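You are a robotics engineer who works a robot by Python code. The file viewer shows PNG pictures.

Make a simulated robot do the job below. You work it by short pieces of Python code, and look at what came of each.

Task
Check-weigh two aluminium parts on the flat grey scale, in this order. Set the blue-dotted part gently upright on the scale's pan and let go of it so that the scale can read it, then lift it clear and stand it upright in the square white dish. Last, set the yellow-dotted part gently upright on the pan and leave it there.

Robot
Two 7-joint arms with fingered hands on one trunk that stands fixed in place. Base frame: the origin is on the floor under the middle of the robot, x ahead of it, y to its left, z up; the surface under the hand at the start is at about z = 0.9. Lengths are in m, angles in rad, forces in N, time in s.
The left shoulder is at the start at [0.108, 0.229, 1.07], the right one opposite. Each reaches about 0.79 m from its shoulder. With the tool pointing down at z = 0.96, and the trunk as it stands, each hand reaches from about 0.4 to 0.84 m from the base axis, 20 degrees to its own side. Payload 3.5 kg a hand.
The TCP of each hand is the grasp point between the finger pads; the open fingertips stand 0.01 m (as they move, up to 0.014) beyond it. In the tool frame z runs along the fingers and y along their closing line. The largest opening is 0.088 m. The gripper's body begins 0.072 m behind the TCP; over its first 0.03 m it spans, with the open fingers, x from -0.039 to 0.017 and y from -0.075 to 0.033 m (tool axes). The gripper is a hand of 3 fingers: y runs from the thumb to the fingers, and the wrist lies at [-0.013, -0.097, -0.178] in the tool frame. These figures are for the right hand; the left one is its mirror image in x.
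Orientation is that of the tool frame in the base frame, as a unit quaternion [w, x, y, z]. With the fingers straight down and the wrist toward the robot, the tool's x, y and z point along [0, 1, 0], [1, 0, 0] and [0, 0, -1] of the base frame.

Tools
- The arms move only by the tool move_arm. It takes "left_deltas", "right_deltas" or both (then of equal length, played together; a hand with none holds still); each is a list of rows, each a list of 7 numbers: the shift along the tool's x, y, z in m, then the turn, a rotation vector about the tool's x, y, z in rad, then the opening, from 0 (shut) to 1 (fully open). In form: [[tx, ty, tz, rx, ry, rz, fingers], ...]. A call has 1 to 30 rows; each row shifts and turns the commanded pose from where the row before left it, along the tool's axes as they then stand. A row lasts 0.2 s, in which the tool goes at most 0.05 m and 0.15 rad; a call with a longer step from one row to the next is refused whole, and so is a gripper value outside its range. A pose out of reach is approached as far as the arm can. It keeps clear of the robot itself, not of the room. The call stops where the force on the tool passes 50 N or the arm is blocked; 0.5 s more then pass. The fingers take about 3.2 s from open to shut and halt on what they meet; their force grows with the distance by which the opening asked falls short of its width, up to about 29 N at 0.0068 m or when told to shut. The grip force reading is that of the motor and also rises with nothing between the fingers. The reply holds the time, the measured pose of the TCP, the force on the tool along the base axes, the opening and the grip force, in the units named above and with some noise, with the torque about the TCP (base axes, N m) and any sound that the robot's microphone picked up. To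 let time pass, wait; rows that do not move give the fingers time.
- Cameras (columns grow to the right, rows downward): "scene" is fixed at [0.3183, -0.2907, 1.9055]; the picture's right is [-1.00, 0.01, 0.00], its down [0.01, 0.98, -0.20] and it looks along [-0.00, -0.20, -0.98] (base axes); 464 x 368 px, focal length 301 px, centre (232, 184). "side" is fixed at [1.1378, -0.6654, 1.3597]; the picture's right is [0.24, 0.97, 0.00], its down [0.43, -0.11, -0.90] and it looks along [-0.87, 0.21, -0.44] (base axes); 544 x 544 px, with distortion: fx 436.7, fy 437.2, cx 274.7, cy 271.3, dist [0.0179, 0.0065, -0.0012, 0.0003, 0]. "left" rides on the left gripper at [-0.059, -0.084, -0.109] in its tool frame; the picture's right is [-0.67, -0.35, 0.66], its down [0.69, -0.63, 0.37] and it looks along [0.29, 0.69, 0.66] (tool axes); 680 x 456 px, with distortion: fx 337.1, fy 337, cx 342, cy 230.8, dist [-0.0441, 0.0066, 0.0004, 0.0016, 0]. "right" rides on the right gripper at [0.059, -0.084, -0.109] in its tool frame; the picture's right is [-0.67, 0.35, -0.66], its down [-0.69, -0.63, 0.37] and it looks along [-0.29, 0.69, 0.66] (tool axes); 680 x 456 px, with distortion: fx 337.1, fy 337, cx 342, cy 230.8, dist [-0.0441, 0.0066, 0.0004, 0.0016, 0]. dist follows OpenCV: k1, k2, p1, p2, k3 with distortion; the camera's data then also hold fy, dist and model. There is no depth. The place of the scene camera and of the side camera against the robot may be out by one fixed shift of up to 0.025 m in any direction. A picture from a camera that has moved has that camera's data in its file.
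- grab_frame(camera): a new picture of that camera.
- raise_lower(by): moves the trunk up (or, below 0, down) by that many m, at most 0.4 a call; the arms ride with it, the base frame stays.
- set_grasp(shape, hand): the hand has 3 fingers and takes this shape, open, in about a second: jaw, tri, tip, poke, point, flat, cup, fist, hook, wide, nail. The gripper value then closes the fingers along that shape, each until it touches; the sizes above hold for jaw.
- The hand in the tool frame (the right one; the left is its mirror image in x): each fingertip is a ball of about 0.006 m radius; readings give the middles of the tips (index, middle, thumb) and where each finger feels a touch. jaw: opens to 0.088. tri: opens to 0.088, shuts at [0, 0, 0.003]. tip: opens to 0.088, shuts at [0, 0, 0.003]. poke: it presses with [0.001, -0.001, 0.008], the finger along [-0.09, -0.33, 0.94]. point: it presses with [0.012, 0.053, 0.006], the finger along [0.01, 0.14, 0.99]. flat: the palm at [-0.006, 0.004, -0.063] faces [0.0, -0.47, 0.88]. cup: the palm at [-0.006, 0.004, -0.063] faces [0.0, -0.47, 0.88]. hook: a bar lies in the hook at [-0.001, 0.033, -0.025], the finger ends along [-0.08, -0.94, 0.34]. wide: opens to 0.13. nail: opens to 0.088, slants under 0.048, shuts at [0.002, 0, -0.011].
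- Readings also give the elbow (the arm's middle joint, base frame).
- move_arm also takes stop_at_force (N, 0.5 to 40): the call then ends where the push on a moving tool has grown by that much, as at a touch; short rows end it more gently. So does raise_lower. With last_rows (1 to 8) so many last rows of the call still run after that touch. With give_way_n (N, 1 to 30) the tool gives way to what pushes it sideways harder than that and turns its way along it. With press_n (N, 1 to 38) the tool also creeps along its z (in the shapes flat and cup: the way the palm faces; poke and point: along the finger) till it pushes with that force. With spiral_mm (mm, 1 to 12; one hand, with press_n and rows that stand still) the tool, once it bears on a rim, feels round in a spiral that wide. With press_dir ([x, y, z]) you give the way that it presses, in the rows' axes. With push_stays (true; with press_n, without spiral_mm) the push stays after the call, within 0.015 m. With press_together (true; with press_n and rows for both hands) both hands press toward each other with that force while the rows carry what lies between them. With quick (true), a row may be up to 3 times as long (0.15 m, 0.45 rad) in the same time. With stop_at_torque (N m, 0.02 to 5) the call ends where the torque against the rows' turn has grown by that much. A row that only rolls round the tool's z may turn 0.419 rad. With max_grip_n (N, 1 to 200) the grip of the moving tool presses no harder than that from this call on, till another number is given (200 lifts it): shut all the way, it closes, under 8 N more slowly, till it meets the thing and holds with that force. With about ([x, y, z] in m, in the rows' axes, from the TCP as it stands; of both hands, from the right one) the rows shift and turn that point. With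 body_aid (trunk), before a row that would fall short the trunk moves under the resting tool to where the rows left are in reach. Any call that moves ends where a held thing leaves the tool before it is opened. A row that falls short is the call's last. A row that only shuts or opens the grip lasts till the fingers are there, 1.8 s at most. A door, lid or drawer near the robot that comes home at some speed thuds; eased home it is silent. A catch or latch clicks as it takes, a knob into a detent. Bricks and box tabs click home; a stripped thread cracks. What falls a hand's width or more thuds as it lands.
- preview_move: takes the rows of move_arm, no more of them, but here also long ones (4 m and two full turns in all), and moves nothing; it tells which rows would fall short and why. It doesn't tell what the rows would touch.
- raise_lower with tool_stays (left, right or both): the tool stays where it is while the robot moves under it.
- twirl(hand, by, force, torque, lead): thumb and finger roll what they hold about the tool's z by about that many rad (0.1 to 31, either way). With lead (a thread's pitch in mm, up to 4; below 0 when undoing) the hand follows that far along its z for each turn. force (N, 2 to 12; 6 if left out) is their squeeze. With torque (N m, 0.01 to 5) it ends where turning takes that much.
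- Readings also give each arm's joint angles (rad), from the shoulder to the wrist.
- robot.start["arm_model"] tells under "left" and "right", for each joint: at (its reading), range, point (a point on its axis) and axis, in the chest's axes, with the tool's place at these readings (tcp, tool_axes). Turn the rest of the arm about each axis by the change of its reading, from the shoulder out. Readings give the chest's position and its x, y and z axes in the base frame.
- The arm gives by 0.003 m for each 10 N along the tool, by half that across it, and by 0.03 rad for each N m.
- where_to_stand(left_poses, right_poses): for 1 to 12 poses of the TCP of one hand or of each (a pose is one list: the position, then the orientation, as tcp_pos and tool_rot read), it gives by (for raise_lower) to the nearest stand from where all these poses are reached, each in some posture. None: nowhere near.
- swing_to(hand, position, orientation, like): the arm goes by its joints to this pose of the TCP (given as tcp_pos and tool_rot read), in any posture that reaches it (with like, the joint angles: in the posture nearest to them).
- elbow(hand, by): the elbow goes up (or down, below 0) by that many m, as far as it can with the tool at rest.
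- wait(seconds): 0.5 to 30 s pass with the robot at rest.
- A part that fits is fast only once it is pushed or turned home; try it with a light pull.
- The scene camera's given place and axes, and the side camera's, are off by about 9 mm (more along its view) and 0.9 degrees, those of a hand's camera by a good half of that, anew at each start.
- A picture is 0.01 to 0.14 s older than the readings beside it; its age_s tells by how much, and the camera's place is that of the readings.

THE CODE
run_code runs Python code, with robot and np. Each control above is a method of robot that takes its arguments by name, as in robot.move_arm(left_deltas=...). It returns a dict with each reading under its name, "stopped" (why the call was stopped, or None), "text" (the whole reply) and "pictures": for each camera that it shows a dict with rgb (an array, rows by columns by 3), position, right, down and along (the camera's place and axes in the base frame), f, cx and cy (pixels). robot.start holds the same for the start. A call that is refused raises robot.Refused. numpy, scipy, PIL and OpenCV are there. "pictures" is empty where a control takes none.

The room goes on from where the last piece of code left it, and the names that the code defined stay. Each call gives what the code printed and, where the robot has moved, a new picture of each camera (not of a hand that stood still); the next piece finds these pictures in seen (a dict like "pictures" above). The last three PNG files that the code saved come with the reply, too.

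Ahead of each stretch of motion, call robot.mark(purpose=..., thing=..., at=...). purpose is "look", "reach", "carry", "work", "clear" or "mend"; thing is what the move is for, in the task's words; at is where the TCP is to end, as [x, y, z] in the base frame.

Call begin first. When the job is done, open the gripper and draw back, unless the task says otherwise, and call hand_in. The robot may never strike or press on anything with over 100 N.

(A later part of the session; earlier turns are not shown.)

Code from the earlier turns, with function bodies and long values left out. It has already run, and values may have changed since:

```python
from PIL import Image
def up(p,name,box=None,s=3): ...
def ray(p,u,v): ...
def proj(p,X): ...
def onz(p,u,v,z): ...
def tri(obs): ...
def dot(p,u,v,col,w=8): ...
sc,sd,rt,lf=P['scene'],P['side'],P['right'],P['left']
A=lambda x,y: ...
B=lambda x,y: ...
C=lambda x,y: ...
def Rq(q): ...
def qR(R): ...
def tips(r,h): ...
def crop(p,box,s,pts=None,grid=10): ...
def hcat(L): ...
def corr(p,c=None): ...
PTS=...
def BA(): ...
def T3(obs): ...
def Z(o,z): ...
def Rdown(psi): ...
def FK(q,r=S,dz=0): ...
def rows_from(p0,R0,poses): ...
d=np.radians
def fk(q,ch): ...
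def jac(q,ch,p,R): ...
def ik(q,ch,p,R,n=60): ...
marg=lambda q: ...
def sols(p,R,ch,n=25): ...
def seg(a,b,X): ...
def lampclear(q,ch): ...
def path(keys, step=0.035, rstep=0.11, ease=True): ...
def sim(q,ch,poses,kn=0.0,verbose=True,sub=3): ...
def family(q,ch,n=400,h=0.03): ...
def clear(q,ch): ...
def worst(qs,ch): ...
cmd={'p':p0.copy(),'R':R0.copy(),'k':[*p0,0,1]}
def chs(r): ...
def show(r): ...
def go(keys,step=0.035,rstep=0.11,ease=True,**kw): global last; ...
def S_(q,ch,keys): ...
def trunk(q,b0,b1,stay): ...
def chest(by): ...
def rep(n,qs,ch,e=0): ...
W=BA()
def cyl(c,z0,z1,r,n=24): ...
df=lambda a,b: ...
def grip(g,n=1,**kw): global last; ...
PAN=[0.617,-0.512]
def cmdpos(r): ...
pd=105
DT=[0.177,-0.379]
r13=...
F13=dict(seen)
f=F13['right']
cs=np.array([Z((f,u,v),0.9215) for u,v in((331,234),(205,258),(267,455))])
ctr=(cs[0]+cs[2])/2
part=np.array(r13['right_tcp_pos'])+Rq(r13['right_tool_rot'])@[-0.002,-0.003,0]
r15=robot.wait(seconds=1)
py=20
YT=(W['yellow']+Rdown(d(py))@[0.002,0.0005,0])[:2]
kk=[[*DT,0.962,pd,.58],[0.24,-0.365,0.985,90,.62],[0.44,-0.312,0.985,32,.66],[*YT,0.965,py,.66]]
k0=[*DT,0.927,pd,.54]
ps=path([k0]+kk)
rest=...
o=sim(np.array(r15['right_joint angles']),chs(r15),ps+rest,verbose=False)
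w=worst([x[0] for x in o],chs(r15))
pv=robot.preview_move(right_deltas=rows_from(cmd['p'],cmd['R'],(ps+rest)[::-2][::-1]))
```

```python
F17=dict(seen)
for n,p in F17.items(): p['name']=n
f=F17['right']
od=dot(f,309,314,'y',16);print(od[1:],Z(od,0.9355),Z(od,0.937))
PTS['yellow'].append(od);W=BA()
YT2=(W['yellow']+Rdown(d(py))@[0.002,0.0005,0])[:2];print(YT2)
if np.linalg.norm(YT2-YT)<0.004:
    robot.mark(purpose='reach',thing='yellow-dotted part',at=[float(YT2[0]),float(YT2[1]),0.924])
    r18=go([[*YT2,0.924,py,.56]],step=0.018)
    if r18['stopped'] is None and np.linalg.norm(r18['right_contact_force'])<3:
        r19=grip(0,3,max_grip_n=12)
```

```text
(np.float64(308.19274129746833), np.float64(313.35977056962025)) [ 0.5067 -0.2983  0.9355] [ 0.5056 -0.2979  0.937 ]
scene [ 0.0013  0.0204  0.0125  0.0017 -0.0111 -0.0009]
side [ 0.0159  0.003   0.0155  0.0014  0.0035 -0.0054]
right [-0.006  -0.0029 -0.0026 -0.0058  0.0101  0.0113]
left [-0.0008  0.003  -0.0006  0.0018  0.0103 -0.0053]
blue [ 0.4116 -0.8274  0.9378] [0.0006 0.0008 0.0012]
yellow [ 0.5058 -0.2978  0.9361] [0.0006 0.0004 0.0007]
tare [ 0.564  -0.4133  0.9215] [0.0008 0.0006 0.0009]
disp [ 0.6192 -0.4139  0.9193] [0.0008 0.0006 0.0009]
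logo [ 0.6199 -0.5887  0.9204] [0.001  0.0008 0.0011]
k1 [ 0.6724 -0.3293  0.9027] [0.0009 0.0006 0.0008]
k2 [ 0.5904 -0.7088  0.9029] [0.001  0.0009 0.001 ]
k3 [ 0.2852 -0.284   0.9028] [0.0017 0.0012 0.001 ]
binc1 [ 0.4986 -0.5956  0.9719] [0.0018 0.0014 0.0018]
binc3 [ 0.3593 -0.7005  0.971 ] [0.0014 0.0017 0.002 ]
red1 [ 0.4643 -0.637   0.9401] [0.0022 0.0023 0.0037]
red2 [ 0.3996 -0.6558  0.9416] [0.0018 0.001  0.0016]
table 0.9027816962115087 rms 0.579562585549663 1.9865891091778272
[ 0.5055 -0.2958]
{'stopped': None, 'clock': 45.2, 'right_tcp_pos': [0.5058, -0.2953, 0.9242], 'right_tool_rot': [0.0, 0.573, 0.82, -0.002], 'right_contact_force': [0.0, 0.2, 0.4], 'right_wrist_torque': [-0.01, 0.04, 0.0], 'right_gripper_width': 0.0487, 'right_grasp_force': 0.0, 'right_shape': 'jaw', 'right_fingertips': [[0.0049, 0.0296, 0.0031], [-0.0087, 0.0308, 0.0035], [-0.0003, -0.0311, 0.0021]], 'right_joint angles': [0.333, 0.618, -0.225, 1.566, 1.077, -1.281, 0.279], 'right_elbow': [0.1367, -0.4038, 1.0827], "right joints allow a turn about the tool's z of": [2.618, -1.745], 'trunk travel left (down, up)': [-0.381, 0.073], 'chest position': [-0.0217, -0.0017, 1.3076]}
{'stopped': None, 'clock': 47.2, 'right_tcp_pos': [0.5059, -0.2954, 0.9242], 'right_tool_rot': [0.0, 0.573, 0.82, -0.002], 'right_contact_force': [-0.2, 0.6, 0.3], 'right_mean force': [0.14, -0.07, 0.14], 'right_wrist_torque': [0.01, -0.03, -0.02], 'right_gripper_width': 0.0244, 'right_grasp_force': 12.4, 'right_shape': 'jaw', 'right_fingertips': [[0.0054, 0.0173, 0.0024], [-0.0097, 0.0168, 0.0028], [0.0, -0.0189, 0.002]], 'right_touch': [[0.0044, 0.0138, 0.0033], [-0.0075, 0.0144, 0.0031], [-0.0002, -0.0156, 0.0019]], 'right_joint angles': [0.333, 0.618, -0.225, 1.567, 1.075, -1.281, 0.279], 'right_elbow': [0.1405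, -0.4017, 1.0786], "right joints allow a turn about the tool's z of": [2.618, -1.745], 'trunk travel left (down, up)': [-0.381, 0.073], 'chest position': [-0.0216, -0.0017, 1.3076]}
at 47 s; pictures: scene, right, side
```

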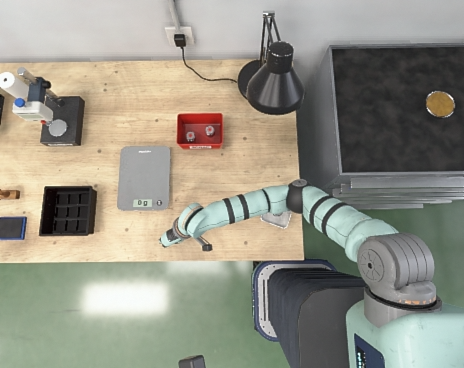

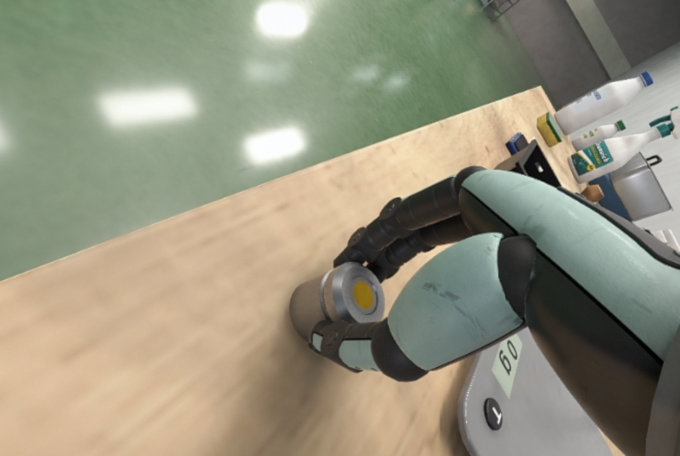

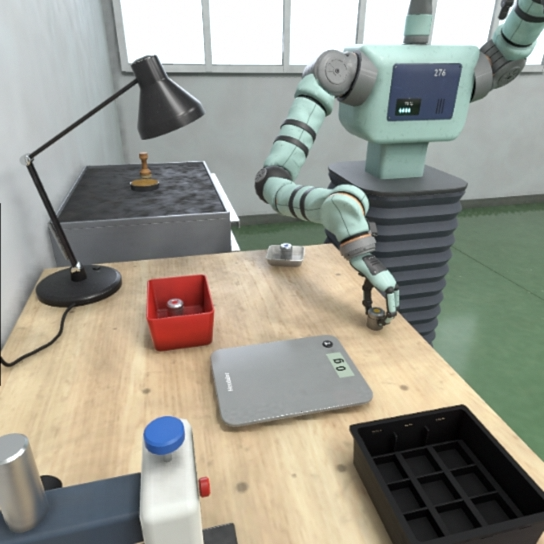

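```python
P2=[0.605,-0.506];p2=-12
kk=[[*YT2,0.955,py,0],[0.55,-0.39,0.985,4,0],[0.60,-0.495,0.972,-11,0],[*P2,0.950,p2,0]]
ps=path([cmd['k']]+kk);ex=[(np.array([*P2,0.939]),Rdown(d(p2)),0)]
o=sim(np.array(r19['right_joint angles']),chs(r19),ps+ex,verbose=False);w=worst([x[0] for x in o],chs(r19));print(len(ps),w,o[-1])
pv=robot.preview_move(right_deltas=rows_from(cmd['p'],cmd['R'],ps+ex));print(pv['text'])
if min(w.values())>0.03 and 'every row' in pv['text']:
    robot.mark(purpose='carry',thing="yellow-dotted part onto the scale's pan",at=[*P2,0.9425])
    r20=go(kk)
    if r20['stopped'] is None and r20['right_grasp_force']>8:
        r21=robot.move_arm(right_deltas=[[0,0,z,0,0,0,0] for z in [0.002,0.0015,0.001]+[0.0007]*12],stop_at_force=1.5);show(r21)
```

```text
10 {'lamp': 0.125, 'bin': 0.09, 'table': 0.123, 'cab': 0.143, 'dish': 0.111, 'scale': 0.105, 'yellow': 0.097, 'fbin': 0.119} (array([ 0.7792,  0.6832, -0.1029,  0.5849,  0.9791, -0.9566,  0.1201]), np.float64(0.00018036494278691274), np.float64(0.1345236032201274), array([ 0.2444, -0.3964,  1.1709]))
every row is in reach
right fingertips at the last pose, as now bent (base frame): [[0.624, -0.504, 0.936], [0.621, -0.519, 0.936], [0.587, -0.503, 0.937]]
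{'stopped': None, 'clock': 49.6, 'right_tcp_pos': [0.6046, -0.5057, 0.9512], 'right_tool_rot': [-0.001, 0.776, 0.631, 0.001], 'right_contact_force': [-0.2, 0.0, -0.8], 'right_wrist_torque': [-0.01, 0.02, -0.01], 'right_gripper_width': 0.0245, 'right_grasp_force': 11.4, 'right_shape': 'jaw', 'right_fingertips': [[0.0054, 0.0173, 0.0024], [-0.0097, 0.0168, 0.0028], [0.0, -0.0189, 0.002]], 'right_touch': [[0.0051, 0.0144, 0.0026], [-0.0075, 0.0138, 0.0034], [0.0004, -0.0158, 0.0021]], 'right_joint angles': [0.742, 0.703, -0.087, 0.698, 0.981, -1.035, 0.192], 'right_elbow': [0.2346, -0.4053, 1.1689], "right joints allow a turn about the tool's z of": [1.047, -0.175], 'trunk travel left (down, up)': [-0.381, 0.073], 'chest position': [-0.0221, -0.0008, 1.3066]}
{'stopped': "stopped in row 11 (right hand): the force on the tool changed by as much as was asked; the commanded pose now lies on the row's line, as far along as the tool got", 'clock': 52.3, 'right_tcp_pos': [0.607, -0.5075, 0.9413], 'right_tool_rot': [0.001, 0.776, 0.631, 0.001], 'right_contact_force': [0.5, 0.5, -0.2], 'right_wrist_torque': [-0.01, 0.02, 0.02], 'right_gripper_width': 0.0244, 'right_grasp_force': 11.9, 'right_shape': 'jaw', 'right_fingertips': [[0.0054, 0.0173, 0.0024], [-0.0097, 0.0168, 0.0028], [0.0009, -0.0201, 0.0019]], 'right_touch': [[0.005, 0.0144, 0.0029], [-0.008, 0.0133, 0.0026], [0.0005, -0.0161, 0.0019]], 'right_joint angles': [0.761, 0.689, -0.093, 0.637, 0.976, -0.988, 0.15], 'right_elbow': [0.2391, -0.3992, 1.1688], "right joints allow a turn about the tool's z of": [0.873, -0.175], 'trunk travel left (down, up)': [-0.382, 0.073], 'chest position': [-0.0223, -0.0011, 1.3066]}
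at 52 s; pictures: scene, right, side
```

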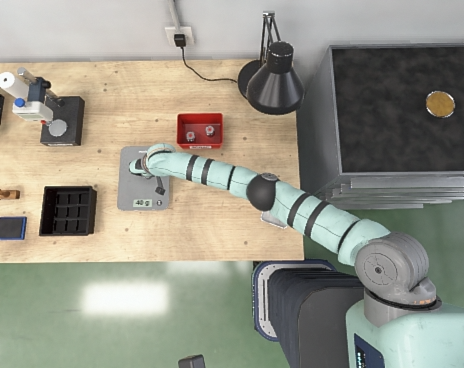

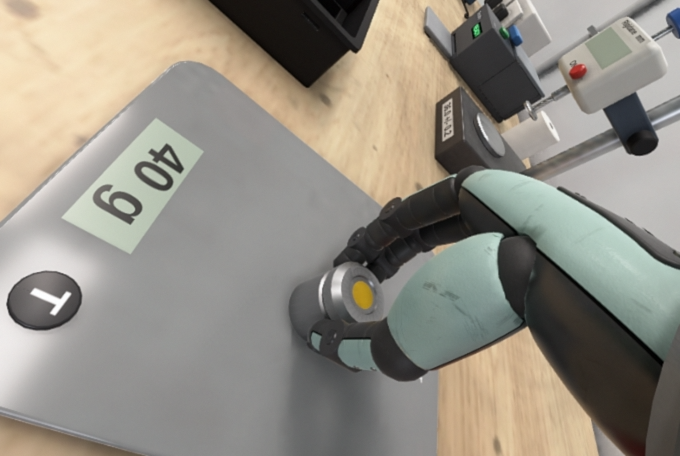

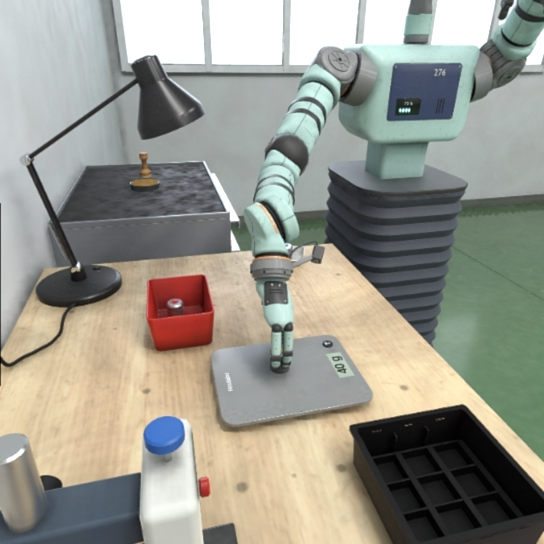

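```python
pc=cmdpos(r21);print(pc)
cmd.update(p=pc,k=[*pc,p2,0])
kk=[[pc[0],pc[1],0.985,p2,.75],[0.56,-0.455,1.07,p2,1]]
ps=path([[*pc,p2,.6]]+kk)
o=sim(np.array(r21['right_joint angles']),chs(r21),ps,verbose=False);w=worst([x[0] for x in o],chs(r21));print(w)
robot.mark(purpose='clear',thing='yellow-dotted part on the pan',at=[0.56,-0.455,1.07])
r22=grip(0.6,1)
if r22['right_gripper_width']>0.044 and not r22.get('right_touch') and min(w.values())>0.04:
    r23=go(kk)
    r24=robot.wait(seconds=2)
    G={n:robot.grab_frame(camera=n)['pictures'][n] for n in('scene','side')}
    Image.fromarray(hcat([crop(G['side'],(200,230,390,430),5),crop(G['scene'],(110,130,310,240),4)])).save('a.png')
    Image.fromarray(hcat([df(sc,G['scene']),df(sd,G['side'])])).save('b.png')
```

```text
[ 0.6063 -0.5059  0.9417]
{'lamp': 0.095, 'bin': 0.104, 'table': 0.141, 'cab': 0.217, 'dish': 0.184, 'scale': 0.123, 'yellow': 0.198, 'fbin': 0.12}
{'stopped': None, 'clock': 53.8, 'right_tcp_pos': [0.6068, -0.5074, 0.9417], 'right_tool_rot': [0.001, 0.776, 0.631, 0.001], 'right_contact_force': [0.6, 0.2, 0.2], 'right_mean force': [0.06, 0.13, -0.05], 'right_wrist_torque': [0.02, -0.01, 0.01], 'right_gripper_width': 0.0527, 'right_grasp_force': 0.1, 'right_shape': 'jaw', 'right_fingertips': [[0.0053, 0.032, 0.0036], [-0.0084, 0.0328, 0.0031], [0.0006, -0.0334, 0.0027]], 'right_joint angles': [0.761, 0.691, -0.093, 0.637, 0.976, -0.988, 0.15], 'right_elbow': [0.2391, -0.3992, 1.1688], "right joints allow a turn about the tool's z of": [0.873, -0.175], 'trunk travel left (down, up)': [-0.382, 0.073], 'chest position': [-0.0226, -0.0008, 1.3067]}
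{'stopped': None, 'clock': 55.6, 'right_tcp_pos': [0.5588, -0.4553, 1.0711], 'right_tool_rot': [0.001, 0.777, 0.63, 0.001], 'right_contact_force': [0.2, -0.8, -0.5], 'right_wrist_torque': [0.02, -0.04, -0.01], 'right_gripper_width': 0.0837, 'right_grasp_force': 0.0, 'right_shape': 'jaw', 'right_fingertips': [[0.0056, 0.0503, 0.0018], [-0.0093, 0.0499, 0.0037], [0.0002, -0.0496, 0.0008]], 'right_joint angles': [0.562, 0.812, -0.005, 1.422, 1.121, -1.618, 0.737], 'right_elbow': [0.1872, -0.4419, 1.1547], "right joints allow a turn about the tool's z of": [1.92, -1.222], 'trunk travel left (down, up)': [-0.382, 0.073], 'chest position': [-0.0227, -0.0017, 1.3079]}
at 58 s; pictures: scene, right, side, a.png, b.png
```

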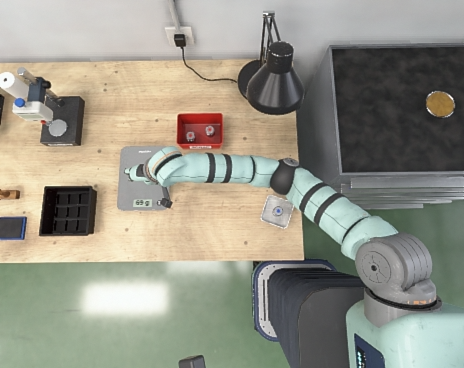

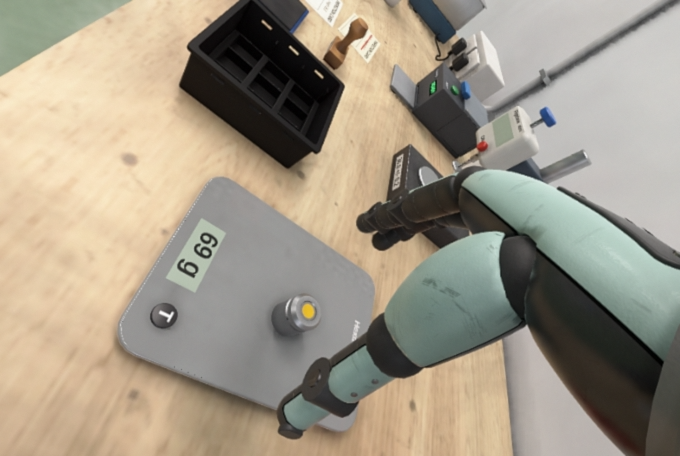

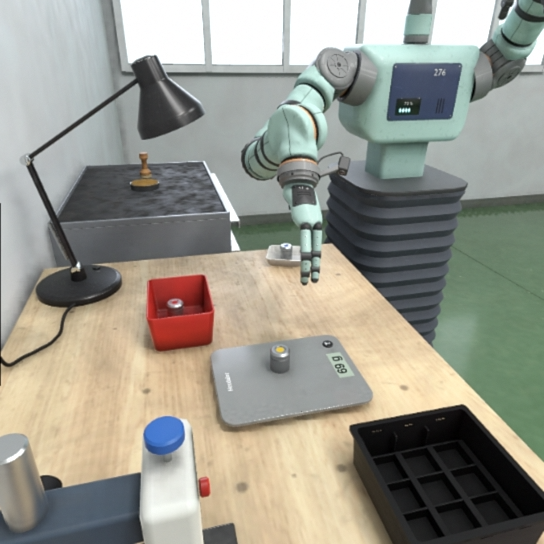

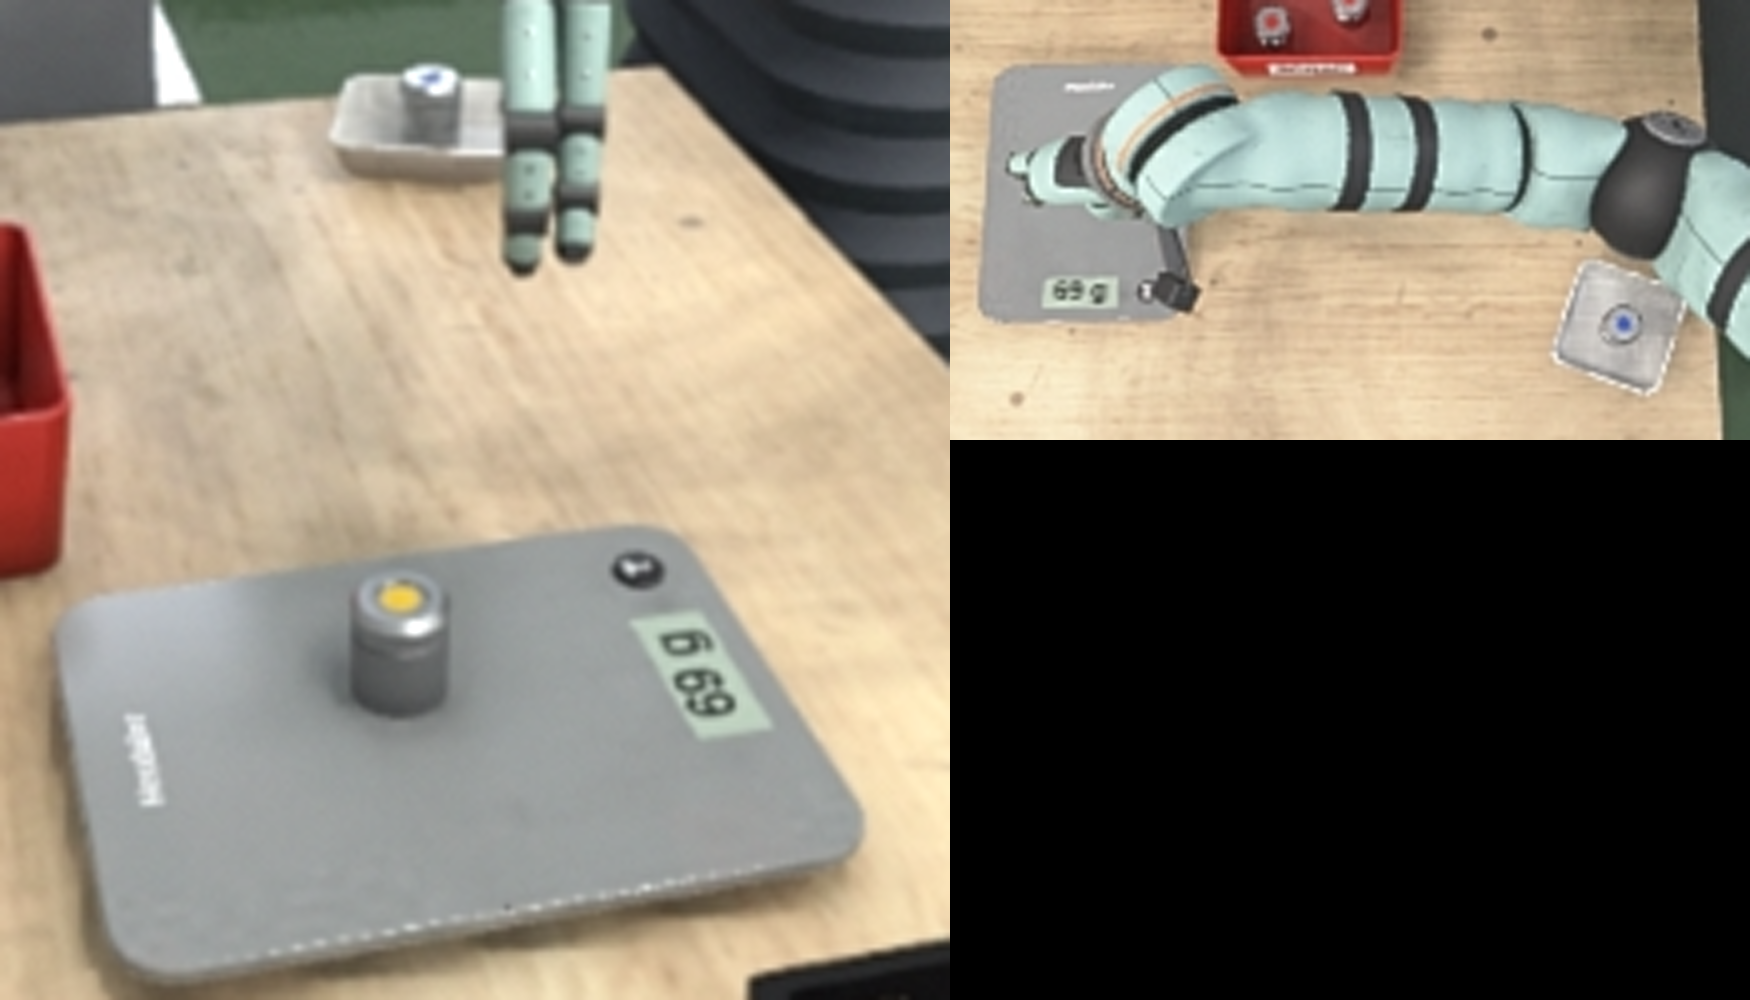

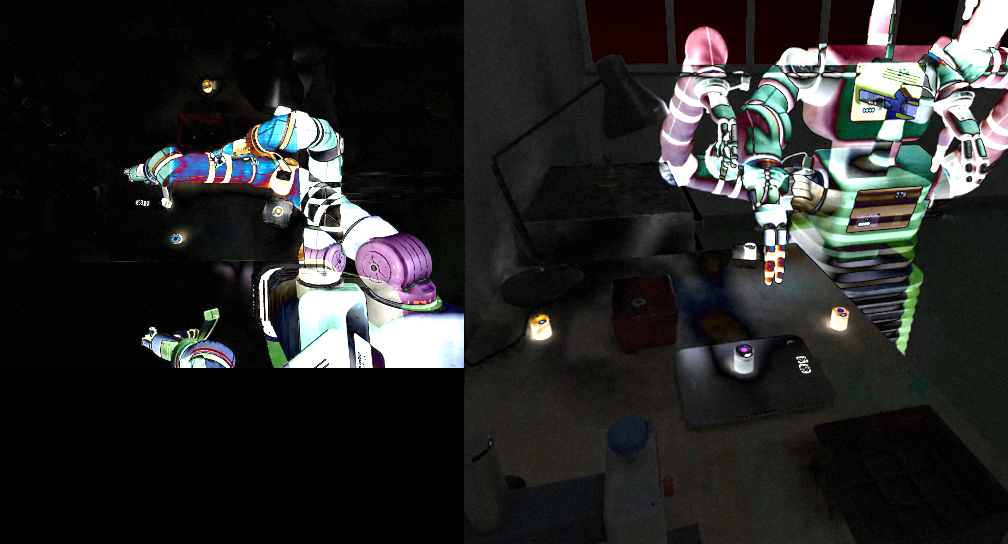

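Request:
hand_in()

```text
Handed in.
```

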